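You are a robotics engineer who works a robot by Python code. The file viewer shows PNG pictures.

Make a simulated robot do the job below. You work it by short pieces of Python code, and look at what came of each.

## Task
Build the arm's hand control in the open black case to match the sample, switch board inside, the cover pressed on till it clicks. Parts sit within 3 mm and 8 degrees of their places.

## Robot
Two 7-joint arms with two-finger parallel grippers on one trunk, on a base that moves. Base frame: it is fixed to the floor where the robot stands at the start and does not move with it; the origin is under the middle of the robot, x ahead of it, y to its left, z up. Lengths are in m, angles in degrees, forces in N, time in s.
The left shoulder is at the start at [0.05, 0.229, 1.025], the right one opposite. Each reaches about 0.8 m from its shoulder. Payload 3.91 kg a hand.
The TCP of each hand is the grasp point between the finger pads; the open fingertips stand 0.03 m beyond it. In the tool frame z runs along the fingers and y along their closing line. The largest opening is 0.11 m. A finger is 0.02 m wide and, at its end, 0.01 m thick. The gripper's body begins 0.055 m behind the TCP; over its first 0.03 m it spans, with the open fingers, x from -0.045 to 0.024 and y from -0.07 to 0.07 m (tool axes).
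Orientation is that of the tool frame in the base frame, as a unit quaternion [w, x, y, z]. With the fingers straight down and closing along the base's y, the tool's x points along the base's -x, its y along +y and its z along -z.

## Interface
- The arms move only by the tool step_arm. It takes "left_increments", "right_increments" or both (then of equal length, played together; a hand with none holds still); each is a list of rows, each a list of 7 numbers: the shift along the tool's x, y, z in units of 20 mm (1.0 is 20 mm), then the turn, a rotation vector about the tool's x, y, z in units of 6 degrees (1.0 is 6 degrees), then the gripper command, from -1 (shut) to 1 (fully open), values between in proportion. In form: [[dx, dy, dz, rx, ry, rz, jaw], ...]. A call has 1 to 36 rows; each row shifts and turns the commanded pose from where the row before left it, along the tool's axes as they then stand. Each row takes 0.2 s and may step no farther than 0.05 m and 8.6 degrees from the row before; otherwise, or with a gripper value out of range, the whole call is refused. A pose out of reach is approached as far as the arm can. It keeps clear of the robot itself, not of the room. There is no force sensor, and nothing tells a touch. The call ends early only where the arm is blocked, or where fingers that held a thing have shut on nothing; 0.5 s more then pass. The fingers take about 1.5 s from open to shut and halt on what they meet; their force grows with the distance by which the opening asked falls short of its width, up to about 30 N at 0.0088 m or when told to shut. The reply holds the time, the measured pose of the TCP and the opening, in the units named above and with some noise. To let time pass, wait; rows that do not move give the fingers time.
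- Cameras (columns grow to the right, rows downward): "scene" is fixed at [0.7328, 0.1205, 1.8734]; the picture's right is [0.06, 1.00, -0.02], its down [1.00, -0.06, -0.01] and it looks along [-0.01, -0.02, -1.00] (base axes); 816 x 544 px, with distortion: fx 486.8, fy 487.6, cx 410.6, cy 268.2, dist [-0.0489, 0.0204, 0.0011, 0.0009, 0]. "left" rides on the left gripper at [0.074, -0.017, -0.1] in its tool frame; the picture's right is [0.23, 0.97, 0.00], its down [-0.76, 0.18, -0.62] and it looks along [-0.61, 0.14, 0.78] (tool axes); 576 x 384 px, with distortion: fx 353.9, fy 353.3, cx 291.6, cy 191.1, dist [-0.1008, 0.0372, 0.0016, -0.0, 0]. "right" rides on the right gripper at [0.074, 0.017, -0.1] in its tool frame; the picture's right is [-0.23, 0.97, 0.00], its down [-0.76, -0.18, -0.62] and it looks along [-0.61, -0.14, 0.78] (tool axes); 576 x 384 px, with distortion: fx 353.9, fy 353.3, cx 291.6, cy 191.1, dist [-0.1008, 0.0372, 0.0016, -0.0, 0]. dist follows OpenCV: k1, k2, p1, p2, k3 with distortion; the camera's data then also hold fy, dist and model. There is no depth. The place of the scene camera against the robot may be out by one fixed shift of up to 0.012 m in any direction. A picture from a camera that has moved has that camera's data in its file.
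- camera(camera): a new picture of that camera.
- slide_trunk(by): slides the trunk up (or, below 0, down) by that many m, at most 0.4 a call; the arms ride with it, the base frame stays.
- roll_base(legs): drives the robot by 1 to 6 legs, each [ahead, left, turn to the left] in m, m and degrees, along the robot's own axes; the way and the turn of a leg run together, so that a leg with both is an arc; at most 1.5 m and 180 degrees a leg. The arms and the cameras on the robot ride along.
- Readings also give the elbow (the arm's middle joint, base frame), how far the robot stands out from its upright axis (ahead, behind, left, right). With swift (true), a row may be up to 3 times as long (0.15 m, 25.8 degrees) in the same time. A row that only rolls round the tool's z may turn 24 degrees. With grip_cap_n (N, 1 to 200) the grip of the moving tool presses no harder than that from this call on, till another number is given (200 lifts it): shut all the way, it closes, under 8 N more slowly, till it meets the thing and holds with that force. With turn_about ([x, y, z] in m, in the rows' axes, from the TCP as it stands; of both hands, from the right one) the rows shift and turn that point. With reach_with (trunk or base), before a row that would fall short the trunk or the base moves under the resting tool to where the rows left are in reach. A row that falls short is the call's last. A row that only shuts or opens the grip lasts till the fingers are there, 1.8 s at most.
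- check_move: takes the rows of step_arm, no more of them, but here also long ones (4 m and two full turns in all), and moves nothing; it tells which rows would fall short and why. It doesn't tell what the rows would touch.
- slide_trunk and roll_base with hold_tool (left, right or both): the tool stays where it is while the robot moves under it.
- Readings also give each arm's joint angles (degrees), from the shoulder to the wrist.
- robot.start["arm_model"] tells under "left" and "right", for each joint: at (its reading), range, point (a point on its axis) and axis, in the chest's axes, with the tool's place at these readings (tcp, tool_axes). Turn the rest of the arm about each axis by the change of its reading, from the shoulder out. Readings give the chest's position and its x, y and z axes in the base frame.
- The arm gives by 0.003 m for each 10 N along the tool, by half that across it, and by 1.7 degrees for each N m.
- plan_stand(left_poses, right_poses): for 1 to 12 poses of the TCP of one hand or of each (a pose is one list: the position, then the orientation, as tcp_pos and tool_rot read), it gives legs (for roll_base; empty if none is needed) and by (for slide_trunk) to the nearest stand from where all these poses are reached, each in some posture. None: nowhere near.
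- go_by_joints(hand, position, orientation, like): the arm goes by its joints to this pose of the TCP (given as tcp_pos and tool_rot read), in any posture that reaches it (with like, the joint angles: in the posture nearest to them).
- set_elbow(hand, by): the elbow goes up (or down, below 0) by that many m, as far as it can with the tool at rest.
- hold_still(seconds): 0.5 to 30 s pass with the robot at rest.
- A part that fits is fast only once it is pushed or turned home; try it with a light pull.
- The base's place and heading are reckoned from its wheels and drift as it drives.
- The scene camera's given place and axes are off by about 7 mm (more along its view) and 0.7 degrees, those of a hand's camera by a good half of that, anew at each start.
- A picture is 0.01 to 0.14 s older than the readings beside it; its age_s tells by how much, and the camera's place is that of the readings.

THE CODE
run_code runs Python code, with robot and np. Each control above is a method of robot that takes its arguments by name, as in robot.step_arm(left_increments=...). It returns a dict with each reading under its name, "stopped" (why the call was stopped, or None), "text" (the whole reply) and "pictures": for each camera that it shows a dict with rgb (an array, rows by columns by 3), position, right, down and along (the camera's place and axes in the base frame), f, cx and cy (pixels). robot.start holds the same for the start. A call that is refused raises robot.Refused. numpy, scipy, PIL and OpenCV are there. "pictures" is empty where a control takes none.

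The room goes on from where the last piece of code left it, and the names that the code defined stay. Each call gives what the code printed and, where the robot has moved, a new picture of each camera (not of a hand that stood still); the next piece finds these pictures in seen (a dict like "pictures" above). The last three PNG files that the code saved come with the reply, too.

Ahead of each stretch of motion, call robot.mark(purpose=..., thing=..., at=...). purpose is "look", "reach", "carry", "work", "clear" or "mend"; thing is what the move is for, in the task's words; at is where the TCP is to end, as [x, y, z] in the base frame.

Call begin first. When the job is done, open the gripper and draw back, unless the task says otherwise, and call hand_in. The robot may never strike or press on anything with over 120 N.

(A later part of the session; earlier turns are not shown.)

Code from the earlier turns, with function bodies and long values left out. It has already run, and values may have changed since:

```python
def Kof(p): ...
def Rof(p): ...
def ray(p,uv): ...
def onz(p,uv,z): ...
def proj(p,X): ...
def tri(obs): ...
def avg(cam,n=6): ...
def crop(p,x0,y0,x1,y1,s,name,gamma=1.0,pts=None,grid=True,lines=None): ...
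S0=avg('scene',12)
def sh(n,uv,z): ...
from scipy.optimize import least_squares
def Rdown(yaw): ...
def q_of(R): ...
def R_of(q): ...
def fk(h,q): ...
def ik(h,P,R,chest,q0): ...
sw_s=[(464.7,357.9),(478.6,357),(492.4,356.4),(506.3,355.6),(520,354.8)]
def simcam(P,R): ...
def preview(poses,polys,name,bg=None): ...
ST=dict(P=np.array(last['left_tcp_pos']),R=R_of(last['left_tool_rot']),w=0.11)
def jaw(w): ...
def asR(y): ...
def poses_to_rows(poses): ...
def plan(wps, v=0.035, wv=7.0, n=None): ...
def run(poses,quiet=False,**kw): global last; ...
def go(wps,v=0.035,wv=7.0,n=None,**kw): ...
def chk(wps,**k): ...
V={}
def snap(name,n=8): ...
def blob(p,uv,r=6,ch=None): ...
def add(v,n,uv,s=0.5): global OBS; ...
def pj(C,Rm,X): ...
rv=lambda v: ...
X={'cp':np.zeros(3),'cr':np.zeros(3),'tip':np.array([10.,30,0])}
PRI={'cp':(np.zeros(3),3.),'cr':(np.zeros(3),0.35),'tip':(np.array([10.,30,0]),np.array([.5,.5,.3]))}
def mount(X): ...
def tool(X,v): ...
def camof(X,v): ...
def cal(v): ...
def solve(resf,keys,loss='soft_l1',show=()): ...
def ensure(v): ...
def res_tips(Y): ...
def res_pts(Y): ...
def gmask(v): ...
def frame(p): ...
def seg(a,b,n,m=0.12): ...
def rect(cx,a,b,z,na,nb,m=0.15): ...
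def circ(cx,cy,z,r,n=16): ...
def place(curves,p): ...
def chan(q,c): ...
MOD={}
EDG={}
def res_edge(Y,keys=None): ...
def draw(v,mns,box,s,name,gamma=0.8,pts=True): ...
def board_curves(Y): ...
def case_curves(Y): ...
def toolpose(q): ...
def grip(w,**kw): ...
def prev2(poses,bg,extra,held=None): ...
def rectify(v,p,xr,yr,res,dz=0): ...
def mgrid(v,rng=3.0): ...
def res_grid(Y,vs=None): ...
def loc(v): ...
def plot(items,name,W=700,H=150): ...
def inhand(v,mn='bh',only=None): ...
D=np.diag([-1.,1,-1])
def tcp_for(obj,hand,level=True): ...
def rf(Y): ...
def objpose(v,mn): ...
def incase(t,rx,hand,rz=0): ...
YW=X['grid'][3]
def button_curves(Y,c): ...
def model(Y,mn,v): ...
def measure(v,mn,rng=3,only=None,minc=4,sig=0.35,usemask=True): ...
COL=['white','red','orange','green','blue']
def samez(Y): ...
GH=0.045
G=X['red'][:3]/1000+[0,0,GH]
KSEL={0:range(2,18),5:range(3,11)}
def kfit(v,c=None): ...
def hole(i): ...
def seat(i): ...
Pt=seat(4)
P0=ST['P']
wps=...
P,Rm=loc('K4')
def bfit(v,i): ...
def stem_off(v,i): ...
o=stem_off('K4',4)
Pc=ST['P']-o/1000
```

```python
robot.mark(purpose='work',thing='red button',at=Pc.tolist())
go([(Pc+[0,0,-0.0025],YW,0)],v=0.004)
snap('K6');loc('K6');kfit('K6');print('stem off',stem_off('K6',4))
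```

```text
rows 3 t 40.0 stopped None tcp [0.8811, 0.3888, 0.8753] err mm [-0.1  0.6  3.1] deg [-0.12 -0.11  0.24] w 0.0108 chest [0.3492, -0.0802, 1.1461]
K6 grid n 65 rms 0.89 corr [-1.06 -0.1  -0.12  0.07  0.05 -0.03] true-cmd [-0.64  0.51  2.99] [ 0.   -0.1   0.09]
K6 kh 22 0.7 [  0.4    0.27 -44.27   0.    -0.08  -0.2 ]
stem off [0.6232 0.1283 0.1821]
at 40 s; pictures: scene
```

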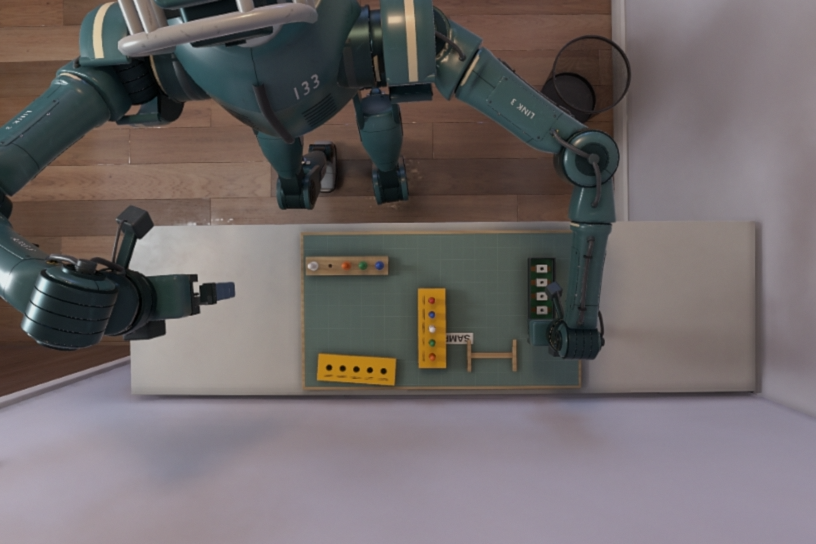

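```python
def fetch(prev,c):
    P0=ST['P']+[0,0,0.0022]
    robot.mark(purpose='clear',thing=prev+' button',at=(P0+[0,0,0.035]).tolist())
    run([(P0,ST['R'],0.022),(P0,ST['R'],0.022)])
    G=X[c][:3]/1000+[0,0,GH]
    robot.mark(purpose='reach',thing=c+' button',at=G.tolist())
    u=G-P0;u[2]=0;u/=np.linalg.norm(u);mid=(P0+G)/2;mid[2]=0.943
    go([(P0+[0,0,0.034],YW,0.022,0.022),(P0+u*0.028+[0,0,0.058],YW,0.022,0.032),(mid,YW,0.022),(G-u*0.028+[0,0,0.06],YW,0.022),(G+[0,0,0.036],YW,0.022,0.025),(G,YW,0.022,0.015)],v=0.045)
    v=c+'1';snap(v);P,Rm=loc(v);PRI[c]=(X[c].copy(),np.array([2,2,.02,.01]))
    for rng in(3,1.5):
        n=measure(v,c,rng,sig=.4);e=solve(lambda Y:res_edge(Y,[(v,c)]),[c],loss='cauchy')
    print(c,n,e,'moved',(X[c]-PRI[c][0]).round(2));off=P*1000-X[c][:3]-[0,0,45];print('off',off)
    assert np.abs(off).max()<2.2 and e<1.5 and n>30
    grip(0.0,grip_cap_n=15)
    v=c+'2';snap(v);loc(v);kfit(v,c)
def bring(c,i):
    Pt=seat(i)+FF;P0=ST['P']
    robot.mark(purpose='carry',thing=c+' button',at=seat(i).tolist())
    u=Pt-P0;u[2]=0;u/=np.linalg.norm(u);mid=(P0+Pt)/2-[0.01,0,0];mid[2]=0.958
    go([(P0+[0,0,0.024],YW,0,0.014),(P0+u*0.007+[0,0,0.07],YW,0,0.03),(mid,YW,0),(Pt+[-0.008,-0.025,0.064],YW,0),(Pt+[0,0,0.038],YW,0,0.022),(Pt+[0,0,0.017],YW,0,0.012)],v=0.045)
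    v=c+'3';snap(v);loc(v);kfit(v);bfit(v,i);o=stem_off(v,i);print('stem off',o)
    draw(v,['kh','b2'],(200,0,400,230),5,'a.png',0.7);return o
def insert(c,i,o):
    Pc=ST['P']-o/1000
    robot.mark(purpose='work',thing=c+' button',at=Pc.tolist())
    go([(Pc+[0,0,0.013],YW,0),(Pc+[0,0,-0.0022],YW,0)],v=0.004)
    v=c+'4';snap(v);loc(v);kfit(v);print('stem off',stem_off(v,i));draw(v,['kh','b2'],(200,0,400,230),5,'b.png',0.7)
FF=np.array([0.0006,-0.0005,0])
fetch('red','blue')
S2=avg('scene',4);crop(S2,505,240,585,345,8,'b.png',0.7)
```

```text
rows 2 t 40.7 stopped None tcp [0.8805, 0.3886, 0.8735] err mm [-0.7  0.4 -0.9] deg [-0.12 -0.11  0.24] w 0.0218 chest [0.3497, -0.0799, 1.1459]
rows 17 t 44.4 stopped None tcp [0.7333, 0.0462, 0.8718] err mm [ 0.6  1.4 -1.1] deg [-0.12 -0.11  0.24] w 0.0218 chest [0.3497, -0.078, 1.1437]
blue1 grid n 137 rms 0.74 corr [-0.34 -1.15 -0.26  0.16  0.15 -0.03] true-cmd [ 0.25 -0.05 -0.41] [ 0.08 -0.01  0.12]
blue 52 0.36580049765597517 moved [ 0.17 -0.07  0.    0.  ]
off [ 0.0839  0.014  -0.4065]
rows 1 t 45.6 stopped None tcp [0.7333, 0.0462, 0.8718] err mm [ 0.6  1.4 -1.1] deg [-0.12 -0.11  0.24] w 0.0109 chest [0.3497, -0.078, 1.1436]
blue2 grid n 139 rms 0.78 corr [-0.33 -1.11 -0.5   0.16  0.15 -0.04] true-cmd [ 0.26 -0.01 -0.64] [ 0.07 -0.01  0.11]
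expected [ -0.1   -0.11 -44.36]
blue2 kh 22 0.53 [ -0.12   0.25 -44.36   0.    -0.06   0.37]
at 46 s; pictures: scene, left, b.png
```

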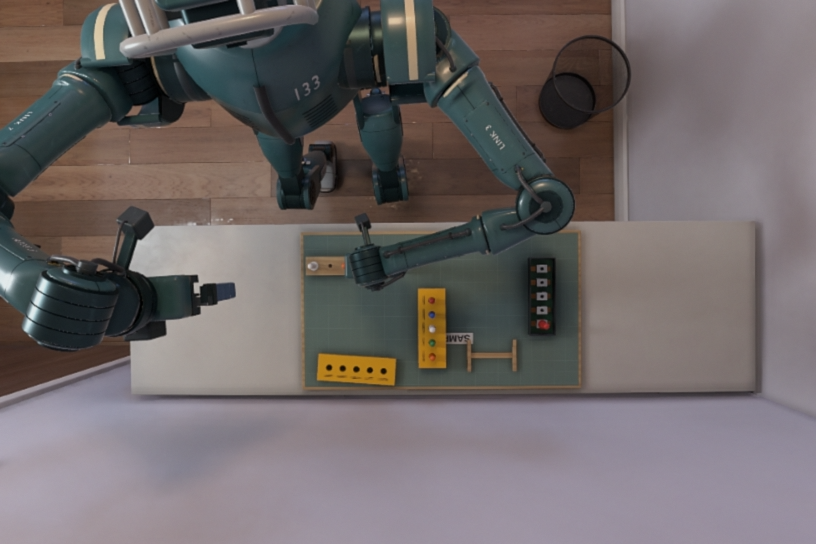

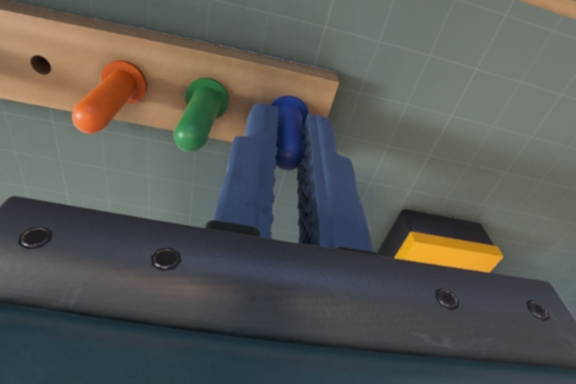

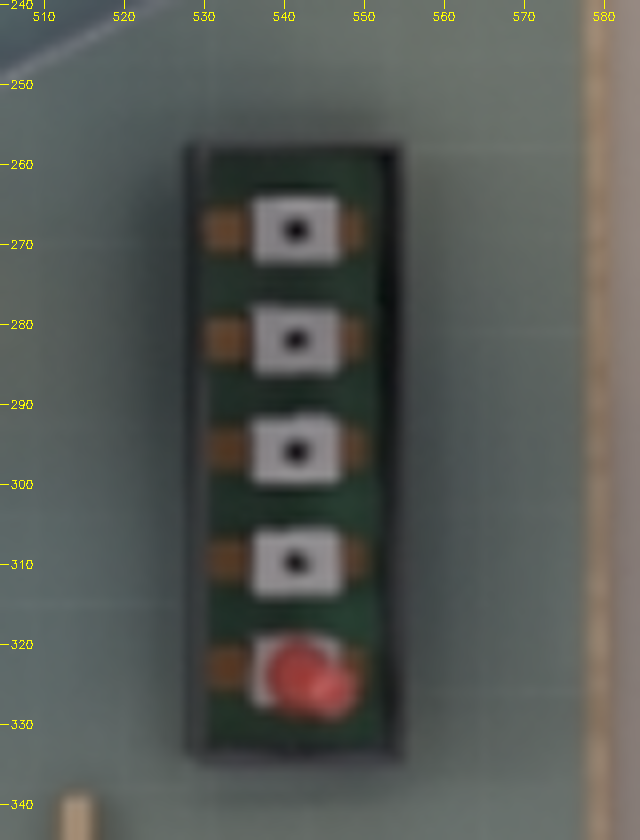

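```python
o=bring('blue',3)
```

```text
rows 19 t 49.9 stopped None tcp [0.8483, 0.3903, 0.8909] err mm [-3.   0.7 -1.2] deg [-0.12 -0.11  0.24] w 0.0109 chest [0.3488, -0.0773, 1.1448]
blue3 grid n 80 rms 0.63 corr [ 0.14 -0.53  0.09 -0.03 -0.05 -0.11] true-cmd [-1.26  0.57 -0.87] [-0.13 -0.14  0.02]
blue3 kh 23 1.56 [ -0.32   0.08 -44.36  -0.    -0.93   1.7 ]
blue3 b2 47 0.47 [820.57 392.05 830.74  -3.16] in case [ 0.22 -0.4  -3.26]
stem off [-0.9657 -0.3293 16.1387]
at 50 s; pictures: scene, left, a.png
```

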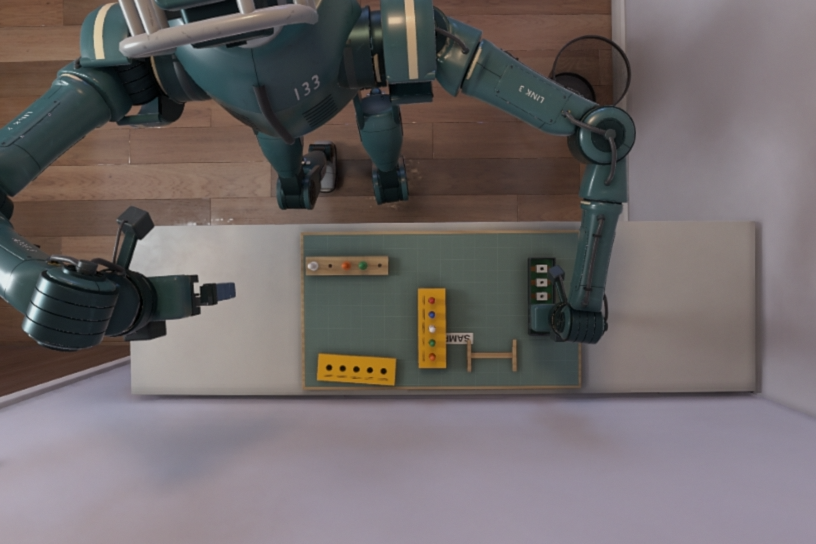

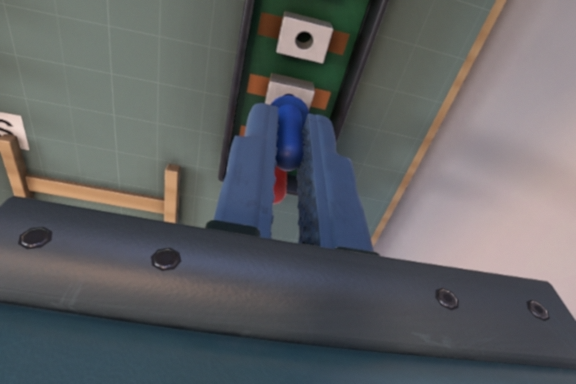

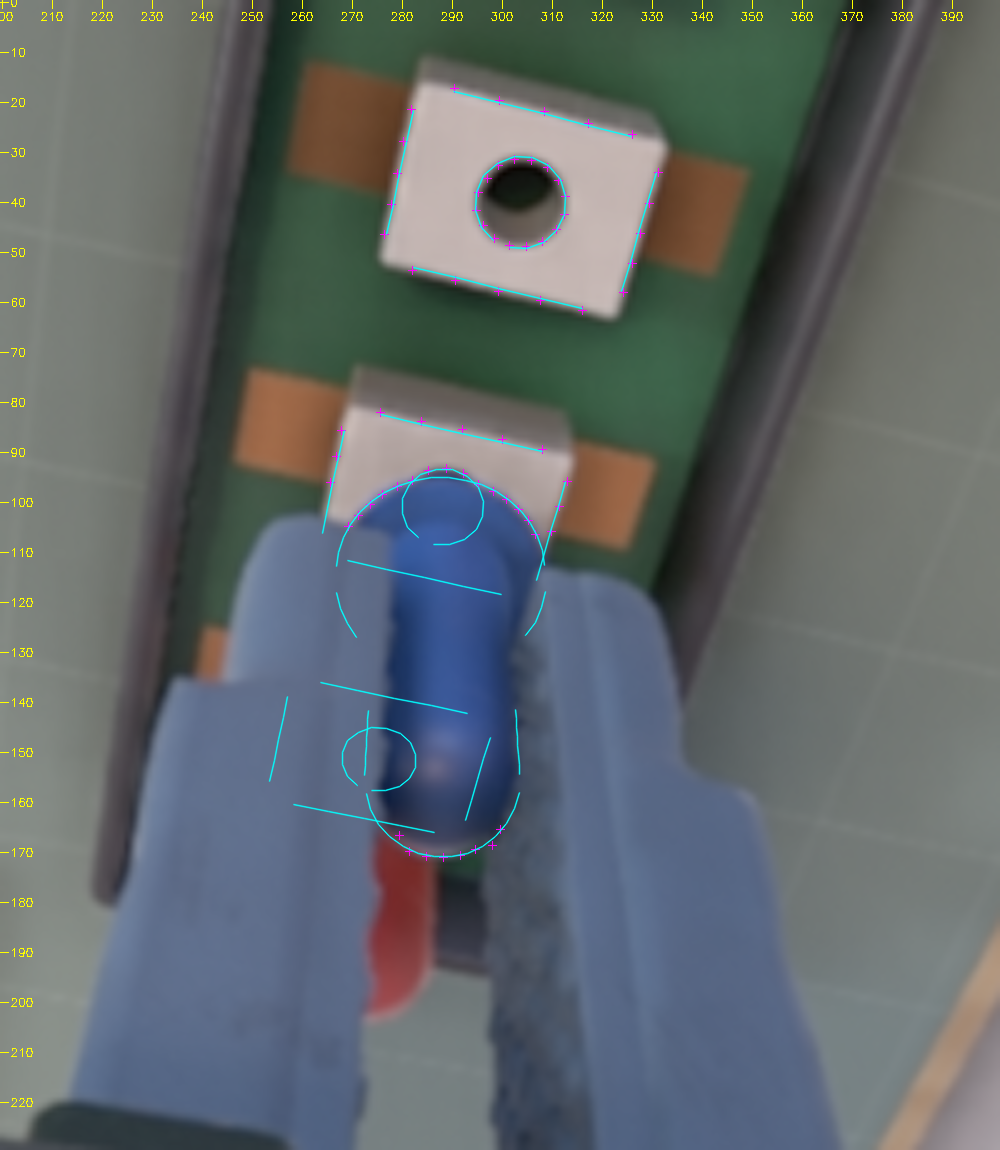

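```python
kfit('blue2');o=stem_off('blue3',3);print(o)
insert('blue',3,o)
```

```text
blue2 kh 22 0.53 [ -0.12   0.25 -44.36  -0.    -0.07   0.37]
[-0.5693 -0.0507 16.1344]
rows 7 t 51.4 stopped None tcp [0.8513, 0.39, 0.8748] err mm [-0.5  0.3  1. ] deg [-0.12 -0.11  0.24] w 0.0109 chest [0.3487, -0.0775, 1.1449]
blue4 grid n 78 rms 0.82 corr [-0.44 -0.76  0.47  0.    0.02 -0.08] true-cmd [-0.81  0.05  1.92] [-0.02 -0.16  0.07]
blue4 kh 23 1.0 [ -0.22   0.26 -44.36   0.     0.77   1.68]
stem off [ 0.1877 -0.2816  0.5927]
at 51 s; pictures: scene, left, b.png
```

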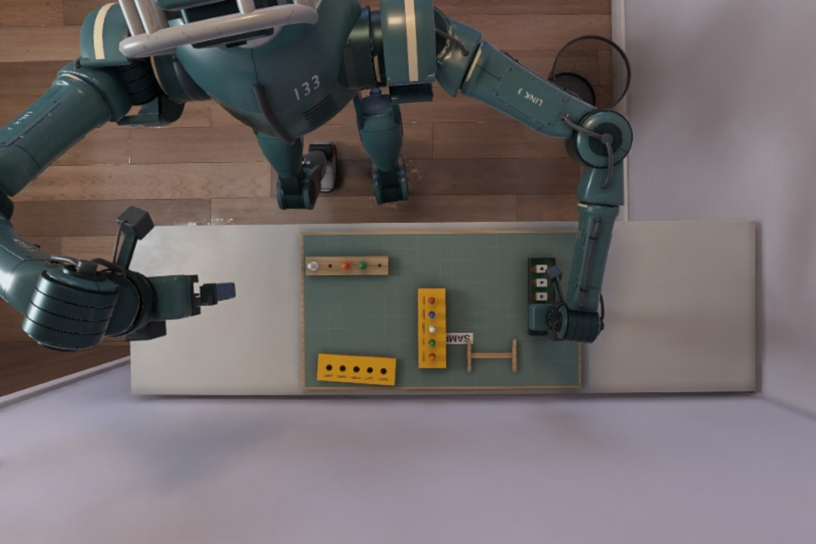

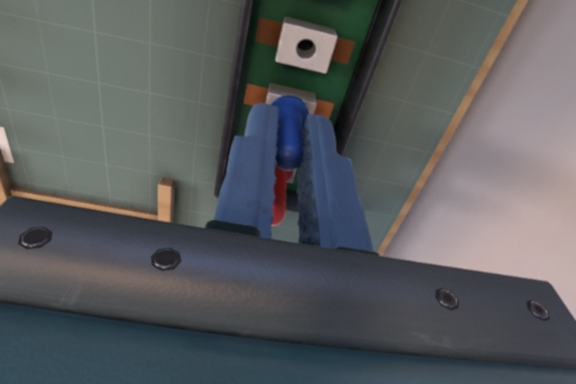

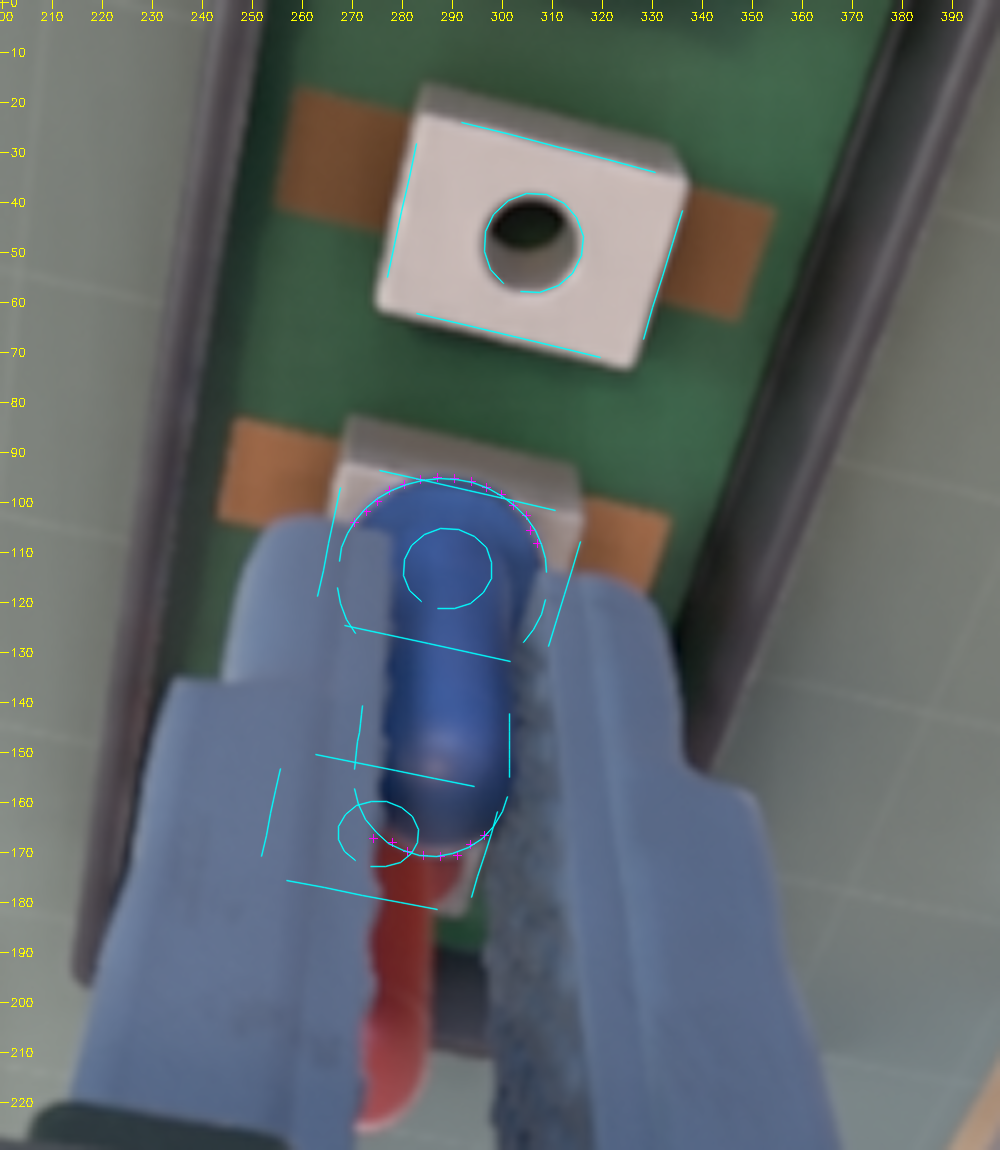

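```python
FF=np.array([0.0010,-0.0005,0])
fetch('blue','white')
o=bring('white',2)
```

```text
rows 2 t 52.2 stopped None tcp [0.8512, 0.3898, 0.875] err mm [-0.6  0.1 -1. ] deg [-0.12 -0.11  0.24] w 0.0219 chest [0.3488, -0.0774, 1.1448]
rows 20 t 56.6 stopped None tcp [0.7254, -0.0985, 0.8716] err mm [-0.2  0.9 -1.3] deg [-0.12 -0.11  0.24] w 0.0219 chest [0.3498, -0.0795, 1.1451]
white1 grid n 74 rms 0.75 corr [ 0.69 -0.72  0.21  0.12  0.04  0.04] true-cmd [ 0.05  0.25 -0.44] [ 0.07 -0.14  0.13]
white 48 1.3659418897209208 moved [0.04 0.37 0.01 0.  ]
off [ 0.0008 -0.116  -0.445 ]
rows 1 t 57.6 stopped None tcp [0.7254, -0.0985, 0.8715] err mm [-0.2  0.9 -1.4] deg [-0.12 -0.23  0.24] w 0.0107 chest [0.3498, -0.0795, 1.1451]
white2 grid n 68 rms 0.81 corr [ 0.67 -0.72  0.09  0.09  0.05  0.02] true-cmd [-0.01  0.24 -0.65] [ 0.03 -0.19  0.11]
expected [ -0.1    0.1  -44.34]
white2 kh 22 0.96 [ -0.41  -0.24 -44.34   0.    -0.69   1.33]
rows 22 t 62.3 stopped None tcp [0.8222, 0.3925, 0.8914] err mm [ 0.   0.6 -0.7] deg [-0.12 -0.11  0.24] w 0.0107 chest [0.3499, -0.0794, 1.1456]
white3 grid n 101 rms 0.58 corr [-0.19 -0.23  0.53 -0.01  0.   -0.03] true-cmd [0.08 0.29 0.09] [-0.12 -0.09  0.05]
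white3 kh 23 0.66 [ -0.75  -0.1  -44.34  -0.    -0.57   1.98]
white3 b2 47 0.5 [820.83 391.65 830.73  -3.32] in case [ 0.5  -0.78 -3.27]
stem off [ 0.4887  0.2622 17.0963]
at 62 s; pictures: scene, left, a.png
```

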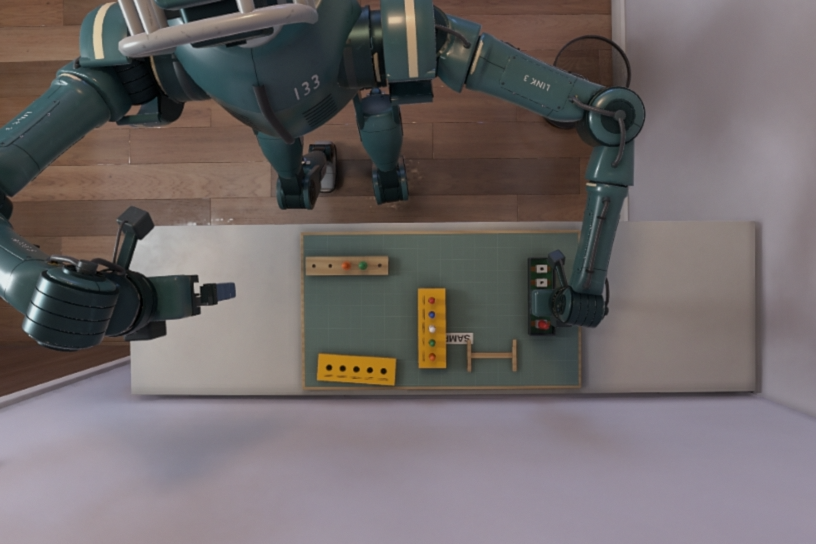

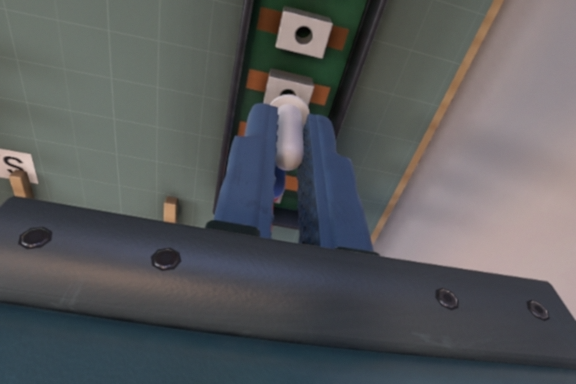

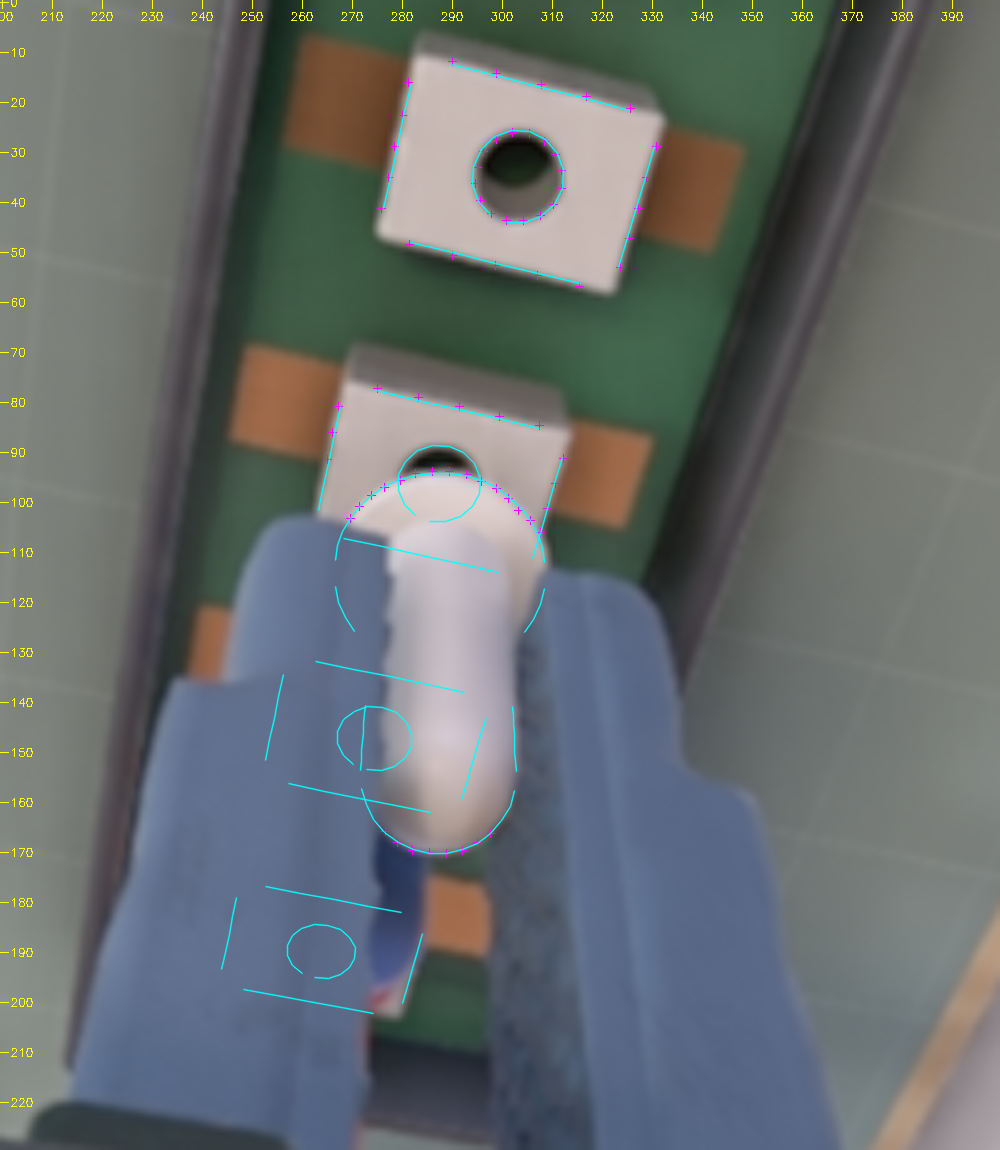

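```python
X['kh']=np.array([-0.3,0.05,-44.34,0,-0.2,0.6]);o=stem_off('white3',2);print(o)
insert('white',2,o)
```

```text
[ 1.137   0.4284 17.0925]
rows 7 t 63.9 stopped None tcp [0.8208, 0.3923, 0.875] err mm [-0.2  0.9  2.2] deg [-0.12 -0.23  0.24] w 0.0107 chest [0.3504, -0.0784, 1.1467]
white4 grid n 91 rms 0.55 corr [-0.13 -0.02 -0.17  0.02 -0.02 -0.09] true-cmd [-0.01  0.56  2.24] [-0.06 -0.21  0.09]
white4 kh 23 0.47 [ -0.66  -0.09 -44.34  -0.    -0.57   1.81]
stem off [-0.5209  0.1584 -0.0465]
at 64 s; pictures: scene, left, b.png
```

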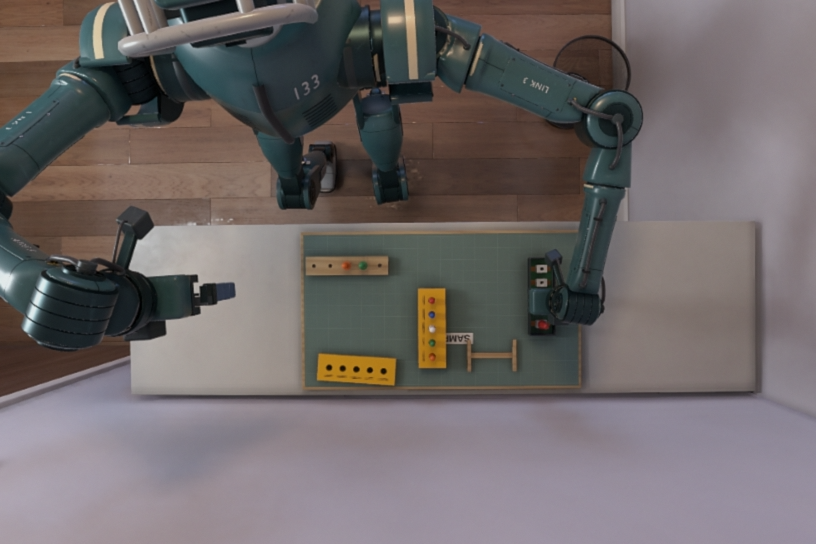

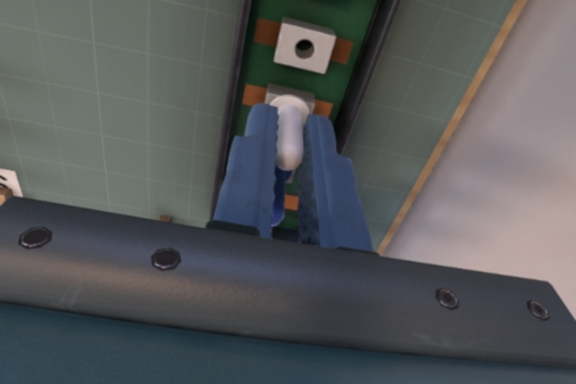

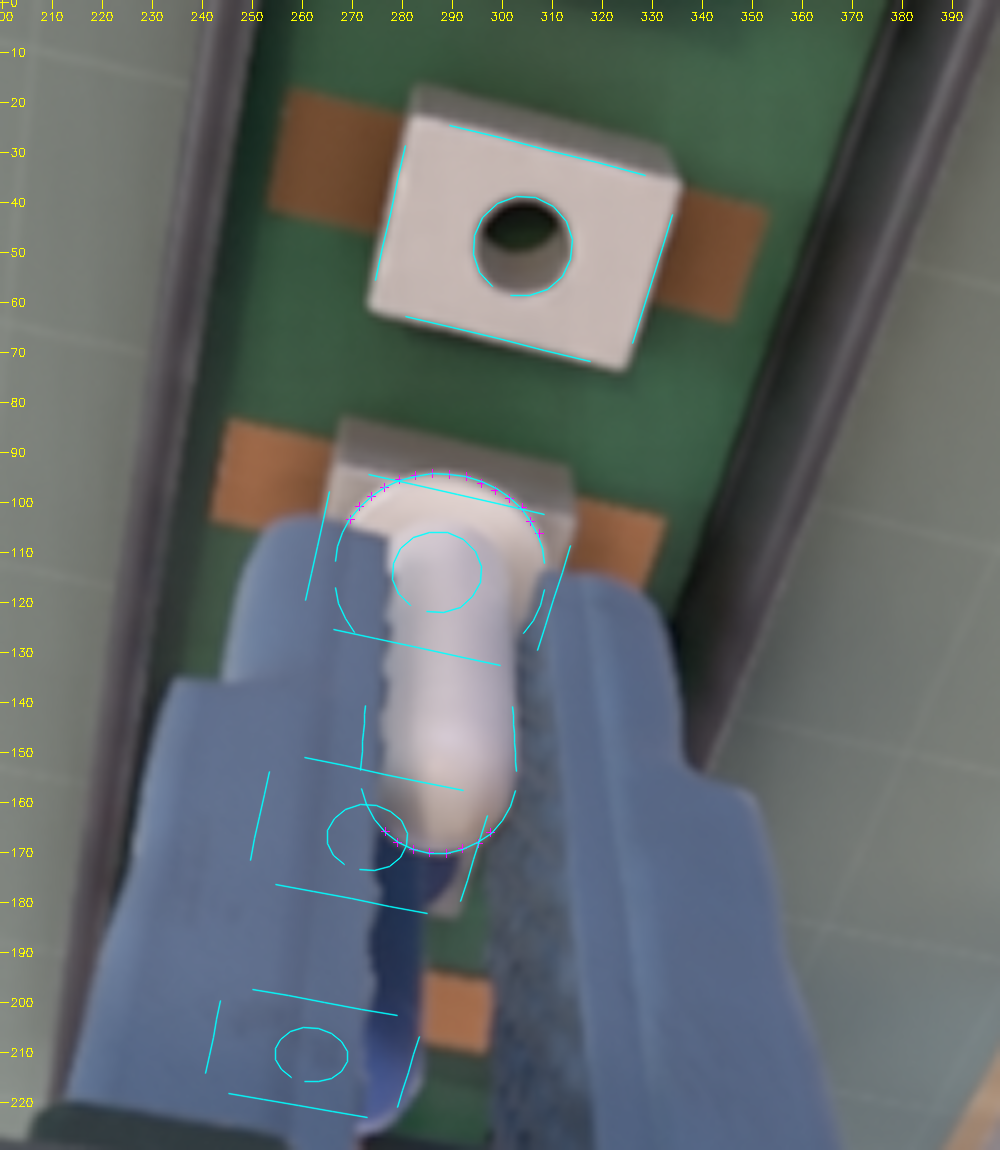

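```python
FF=np.array([0.0005,-0.0005,0]);X['b2'][3]=-3.05
fetch('white','green')
o=bring('green',1)
```

```text
rows 2 t 64.5 stopped None tcp [0.8208, 0.3922, 0.8749] err mm [-0.2  0.8 -0.1] deg [-0.12 -0.23  0.24] w 0.0215 chest [0.3507, -0.0781, 1.1465]
rows 17 t 68.1 stopped None tcp [0.7299, 0.0093, 0.8729] err mm [-1.   0.5  0. ] deg [-0.01 -0.23  0.24] w 0.0215 chest [0.3501, -0.0782, 1.1445]
green1 grid n 116 rms 0.71 corr [ 0.2  -0.67  0.87  0.19  0.05 -0.02] true-cmd [ 0.8  -0.18  0.52] [ 0.14 -0.19  0.15]
green 50 0.5700275832045402 moved [ 0.11 -0.06  0.    0.  ]
off [ 0.698  -0.1265  0.5138]
rows 1 t 69.2 stopped None tcp [0.7299, 0.0093, 0.873] err mm [-1.   0.5  0.1] deg [-0.01 -0.23  0.13] w 0.0107 chest [0.3501, -0.0782, 1.1445]
green2 grid n 116 rms 0.69 corr [ 0.28 -0.81  0.    0.18  0.08  0.02] true-cmd [ 0.85 -0.34 -0.29] [ 0.13 -0.17  0.13]
expected [ -0.89   0.14 -44.71]
green2 kh 22 0.74 [ -0.94   0.34 -44.71   0.    -0.02   0.65]
rows 19 t 73.4 stopped None tcp [0.7927, 0.3928, 0.892] err mm [ 0.3  0.4 -0.4] deg [0.01 0.23 0.13] w 0.0107 chest [0.3507, -0.0774, 1.145]
green3 grid n 109 rms 0.62 corr [-0.69 -0.28  0.56 -0.12 -0.04 -0.04] true-cmd [-0.17 -0.12 -0.48] [-0.05  0.16 -0.01]
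green3 kh 21 1.26 [ -0.94   0.1  -44.71  -0.    -0.29   0.76]
green3 b2 47 0.48 [820.86 391.64 830.73  -3.3 ] in case [ 0.53 -0.79 -3.27]
stem off [ 0.1127 -1.0776 16.5257]
at 73 s; pictures: scene, left, a.png
```

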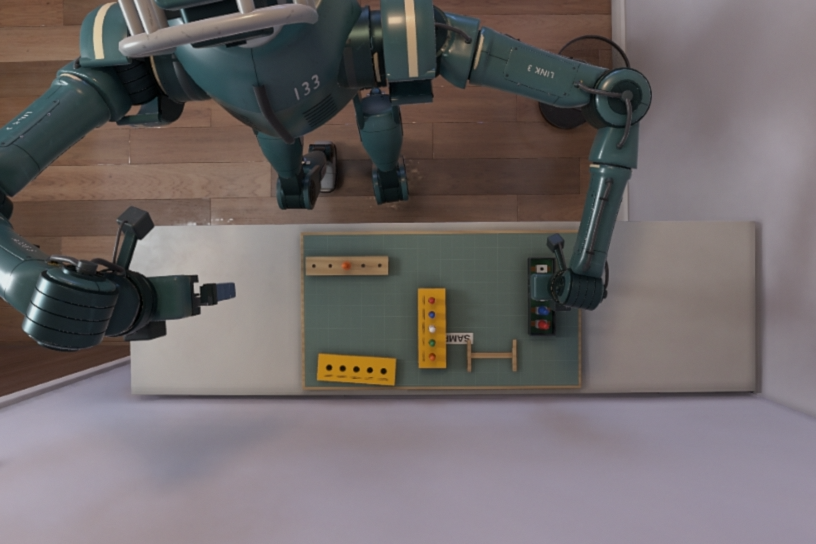

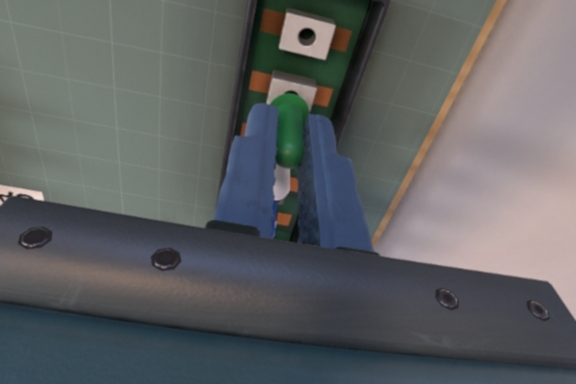

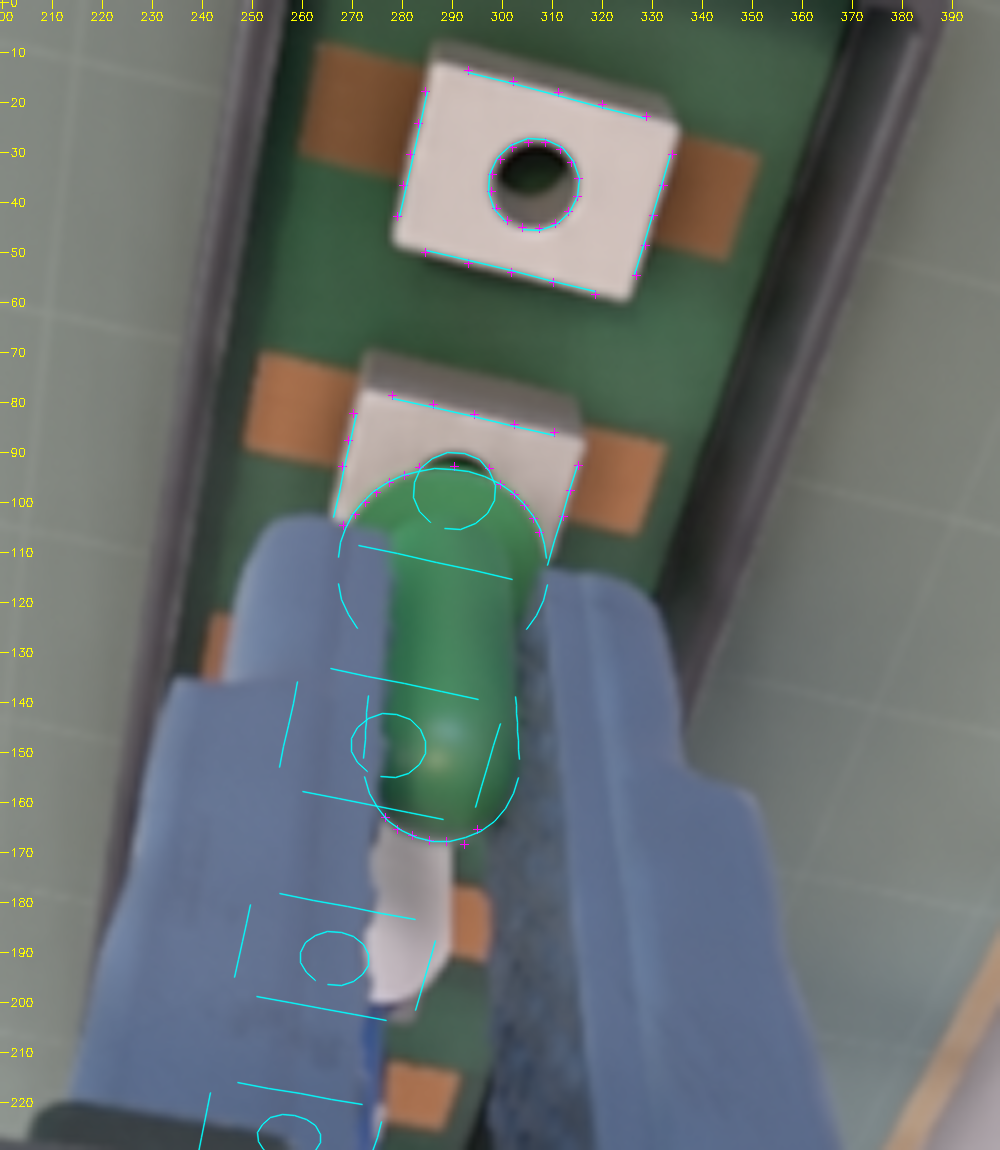

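```python
insert('green',1,o+[0.1,0.15,0])
```

```text
rows 7 t 75.0 stopped None tcp [0.7928, 0.3935, 0.8741] err mm [0.6 0.2 0.4] deg [0.   0.11 0.13] w 0.0107 chest [0.3504, -0.0777, 1.1451]
green4 grid n 89 rms 0.56 corr [-0.17  0.15  0.15 -0.02  0.05 -0.02] true-cmd [ 0.18 -0.29  1.65] [0.02 0.07 0.02]
green4 kh 22 0.78 [ -0.83   0.35 -44.71  -0.     0.26   0.35]
stem off [ 0.5205  0.0681 -0.0726]
at 75 s; pictures: scene, left, b.png
```

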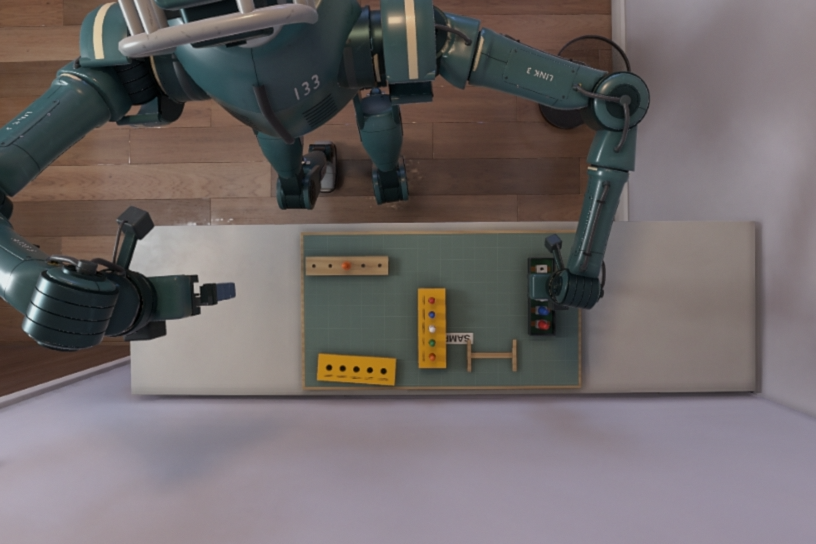

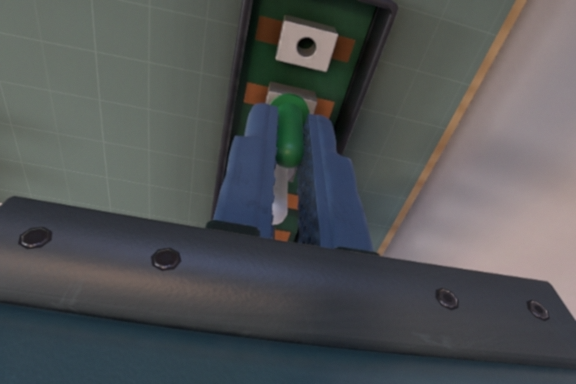

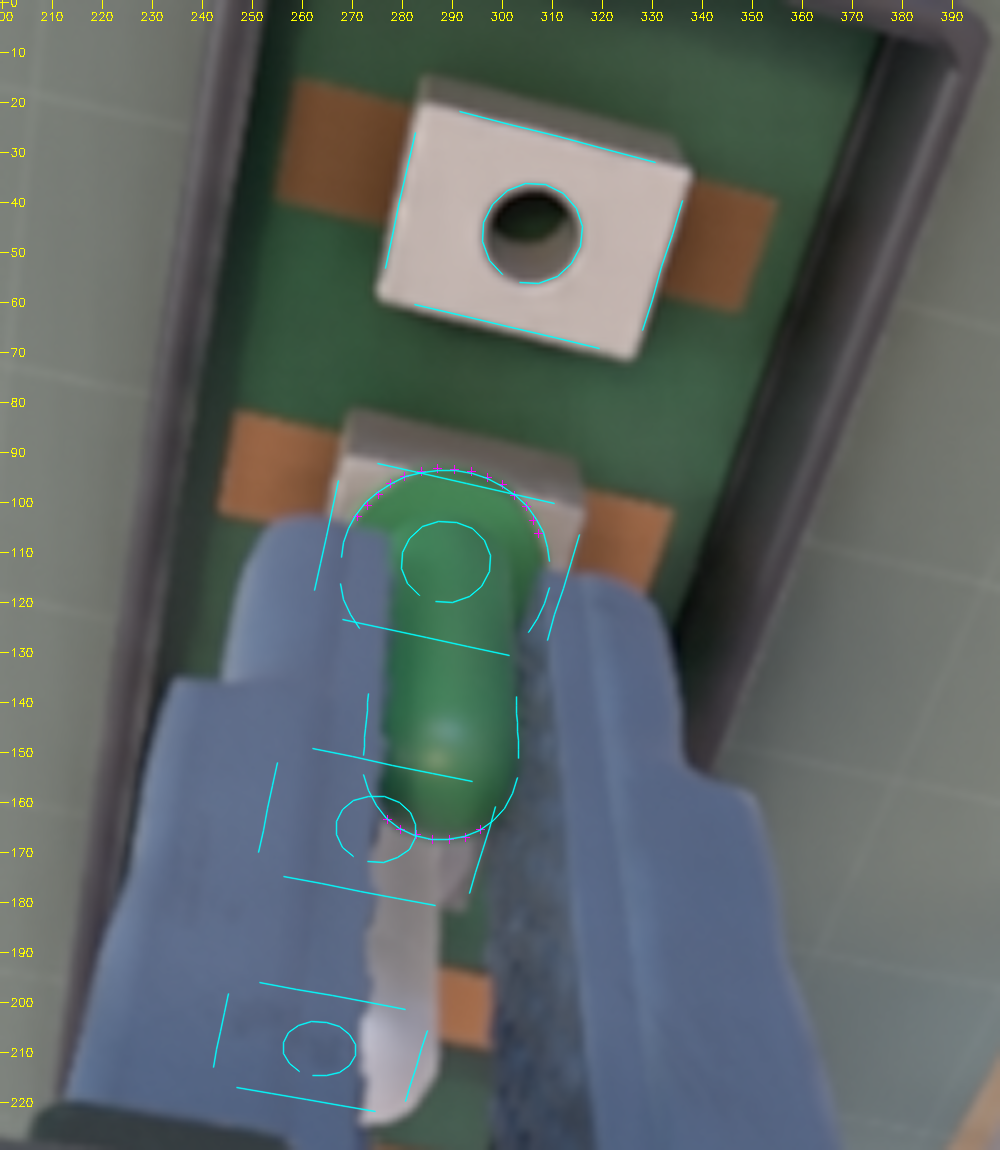

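```python
FF=np.array([0.0002,-0.0001,0])
fetch('green','orange')
b2old=X['b2'].copy()
o=bring('orange',0)
X['b2'],b2new=b2old,X['b2'];print('with earlier board fit',stem_off('orange3',0))
```

```text
rows 2 t 75.7 stopped None tcp [0.7926, 0.3932, 0.8748] err mm [ 0.4 -0.1 -1.1] deg [0.12 0.11 0.13] w 0.0218 chest [0.3506, -0.0775, 1.1449]
rows 18 t 79.6 stopped None tcp [0.7293, -0.0265, 0.8725] err mm [ 0.4  0.8 -0.4] deg [0.12 0.11 0.13] w 0.0218 chest [0.35, -0.0792, 1.1426]
orange1 grid n 92 rms 0.71 corr [-0.43 -0.88  0.09  0.13 -0.01  0.09] true-cmd [0.21 0.   0.16] [0.27 0.12 0.11]
orange 52 0.5400331330868016 moved [0.06 0.06 0.   0.  ]
off [ 0.1486 -0.0562  0.163 ]
rows 1 t 80.5 stopped None tcp [0.7293, -0.0266, 0.8724] err mm [ 0.4  0.7 -0.5] deg [0.12 0.11 0.13] w 0.0108 chest [0.35, -0.0793, 1.1426]
orange2 grid n 97 rms 0.67 corr [-0.35 -0.99 -0.27  0.1  -0.01  0.09] true-cmd [ 0.29 -0.16 -0.25] [0.24 0.12 0.1 ]
expected [ -0.14   0.03 -44.75]
orange2 kh 23 0.65 [ -0.22   0.26 -44.75  -0.    -0.1    0.29]
rows 20 t 84.9 stopped None tcp [0.7603, 0.3954, 0.8929] err mm [-1.1  0.7  0.4] deg [0.12 0.11 0.13] w 0.0108 chest [0.3505, -0.0784, 1.1456]
orange3 grid n 112 rms 0.61 corr [ 0.76 -0.38 -0.55 -0.13  0.04 -0.03] true-cmd [-0.34  0.16  0.15] [ 0.01  0.12 -0.02]
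orange3 kh 21 1.13 [ -0.25   0.28 -44.75  -0.     0.65   1.39]
orange3 b2 11 0.28 [821.08 391.5  830.73  -3.31] in case [ 0.76 -0.91 -3.27]
stem off [-0.6463  0.3268 17.1575]
with earlier board fit [-0.4271  0.1947 17.1561]
at 85 s; pictures: scene, left, a.png
```

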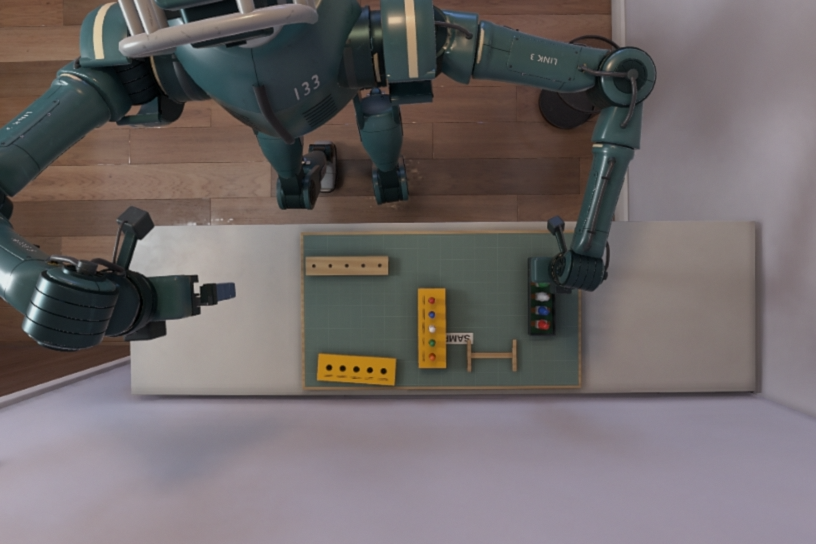

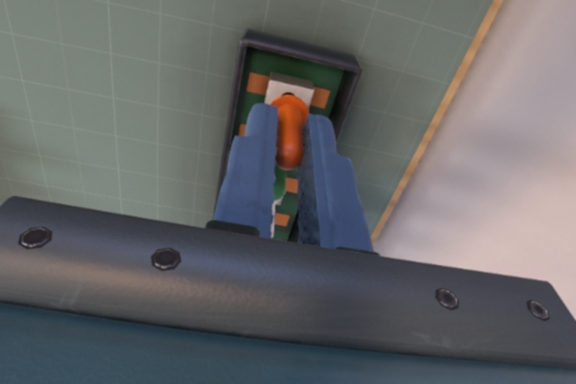

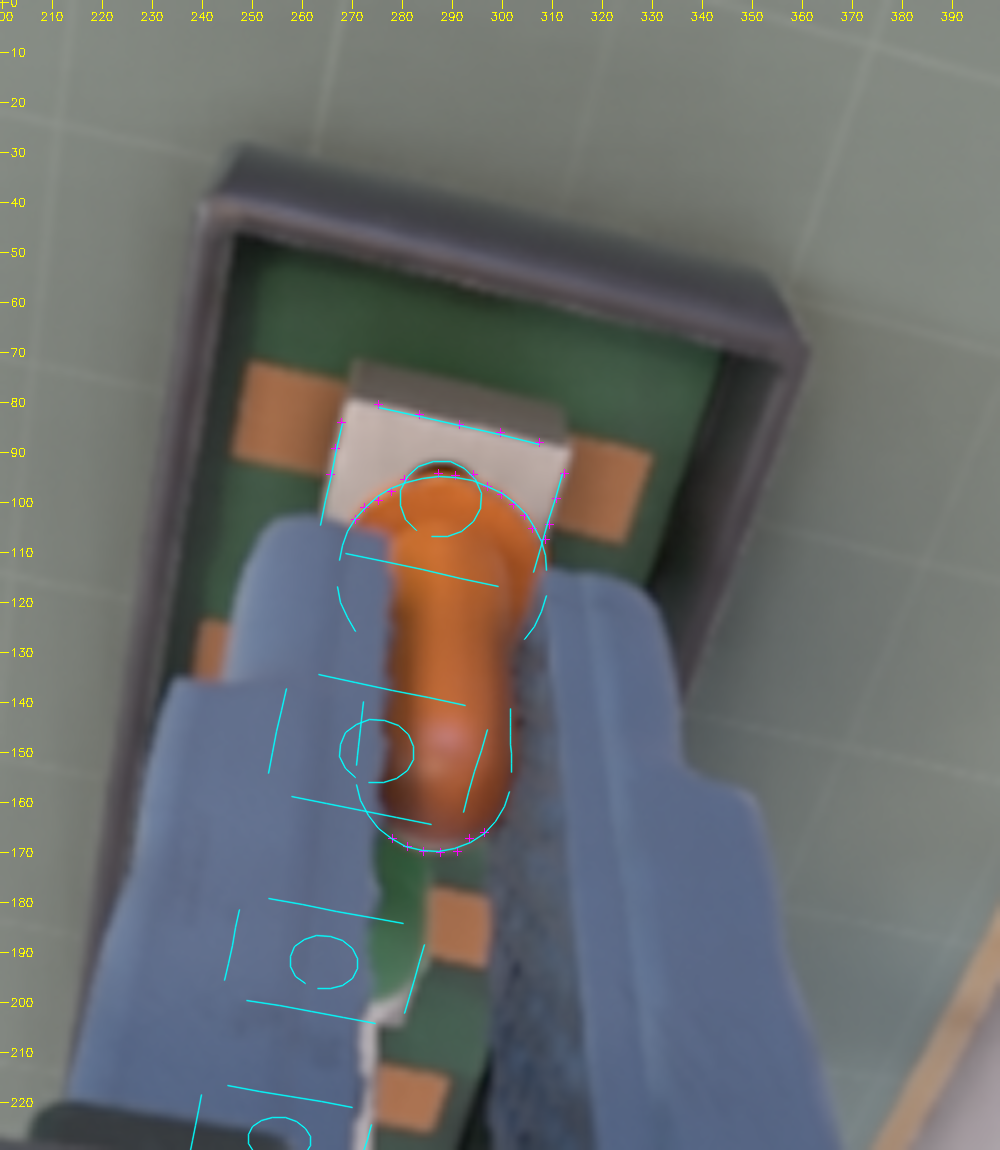

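```python
insert('orange',0,np.array([-0.4,0.15,17.15]))
# tie the scene camera to the hand-camera frame
t,M=frame(X['b0'])
W=[t+M@[30*(i-2),0,0] for i in range(5)]+[X[c][:3]+[0,0,1] for c in COL]+[X['lab0']]+[hole(i) for i in range(4)]
U=[blob(S0,u,4) for u in sw_s]+[(313.3,265.6),(329.8,265.5),(346,265.3),(362.6,265.2),(379.2,265)]+[(472.8,332.2)]+[blob(S2,u,4) for u in[(541.5,268.2),(541.5,282),(541.5,296),(541.5,310)]]
W=np.array(W)/1000;U=np.array(U,float)
def sc(x):
    M=rv(x[3:])@Rof(S0);q=dict(S0);q.update(position=S0['position']+x[:3]/1000,right=M[:,0],down=M[:,1],along=M[:,2]);return q
s=least_squares(lambda x:np.r_[(proj(sc(x),W)-U).ravel()/.2,x/[15,15,10,.5,.5,.8]],np.zeros(6));SC=sc(s.x);print(s.x,np.std(s.fun))
ch_s=[blob(S0,u,5) for u in[(328.6,367.1),(342.2,367.9),(355.8,368.8),(369.4,369.6),(383,370.6)]]
ch_l=[blob(V['L1'],u,6) for u in[(153,149),(170,154),(187,159),(204,163.5),(220.5,168)]]
for a,b in zip(ch_s,ch_l):print(tri([(SC,a),(cal('L1'),b)]))
for z in(0.818,0.822,0.826):print(z,np.linalg.norm(np.diff(onz(cal('L1'),ch_l,z),axis=0),axis=1).mean(),onz(cal('L1'),ch_l,z).mean(0),onz(SC,ch_s,z).mean(0))
print('table back',onz(SC,[(300,394.5),(400,394)],0.80),'cover',onz(SC,[(318,353),(395.8,358.2),(394.2,385.3),(316.3,380)],0.822))
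crop(V['blue2'],370,195,520,280,8,'a.png',0.7);crop(V['L1'],125,120,255,200,9,'c.png',0.7)
```

```text
rows 7 t 86.5 stopped None tcp [0.7604, 0.3939, 0.8759] err mm [-1.4 -0.7  2.8] deg [ 0.23 -0.01  0.13] w 0.0108 chest [0.3502, -0.0786, 1.1457]
orange4 grid n 95 rms 0.62 corr [ 0.38  0.55 -0.14 -0.06  0.07 -0.04] true-cmd [-0.44  0.41  2.34] [0.12 0.03 0.04]
orange4 kh 22 0.87 [  0.45   0.22 -44.75  -0.     0.67   0.06]
stem off [ 0.8447  0.3021 -0.0069]
[ 8.7379  7.6694 11.4244  0.009  -0.632  -0.285 ] 0.4975640163338626
(array([ 0.9493, -0.0806,  0.8237]), [array([-0.2, -0. ]), array([0.2, 0.1])])
(array([ 0.9529, -0.0509,  0.8235]), [array([-0.2, -0. ]), array([0.2, 0.1])])
(array([ 0.9562, -0.021 ,  0.824 ]), [array([-0.2, -0. ]), array([0.3, 0.1])])
(array([0.9598, 0.0086, 0.8241]), [array([-0.2,  0. ]), array([0.2, 0. ])])
(array([0.9638, 0.0384, 0.8231]), [array([-0.2,  0. ]), array([0.2, 0. ])])
0.818 0.03028042233447121 [ 0.9605 -0.0226  0.818 ] [ 0.9576 -0.0215  0.818 ]
0.822 0.030046847949930473 [ 0.9576 -0.0218  0.822 ] [ 0.9568 -0.0209  0.822 ]
0.826 0.029813273565389733 [ 0.9547 -0.0211  0.826 ] [ 0.956  -0.0204  0.826 ]
table back [[ 1.012  -0.1537  0.8   ]
 [ 1.0229  0.0713  0.8   ]] cover [[ 0.9173 -0.1021  0.822 ]
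 [ 0.9382  0.0681  0.822 ]
 [ 0.9974  0.0609  0.822 ]
 [ 0.9764 -0.1097  0.822 ]]
at 87 s; pictures: scene, left, b.png, a.png, c.png
```

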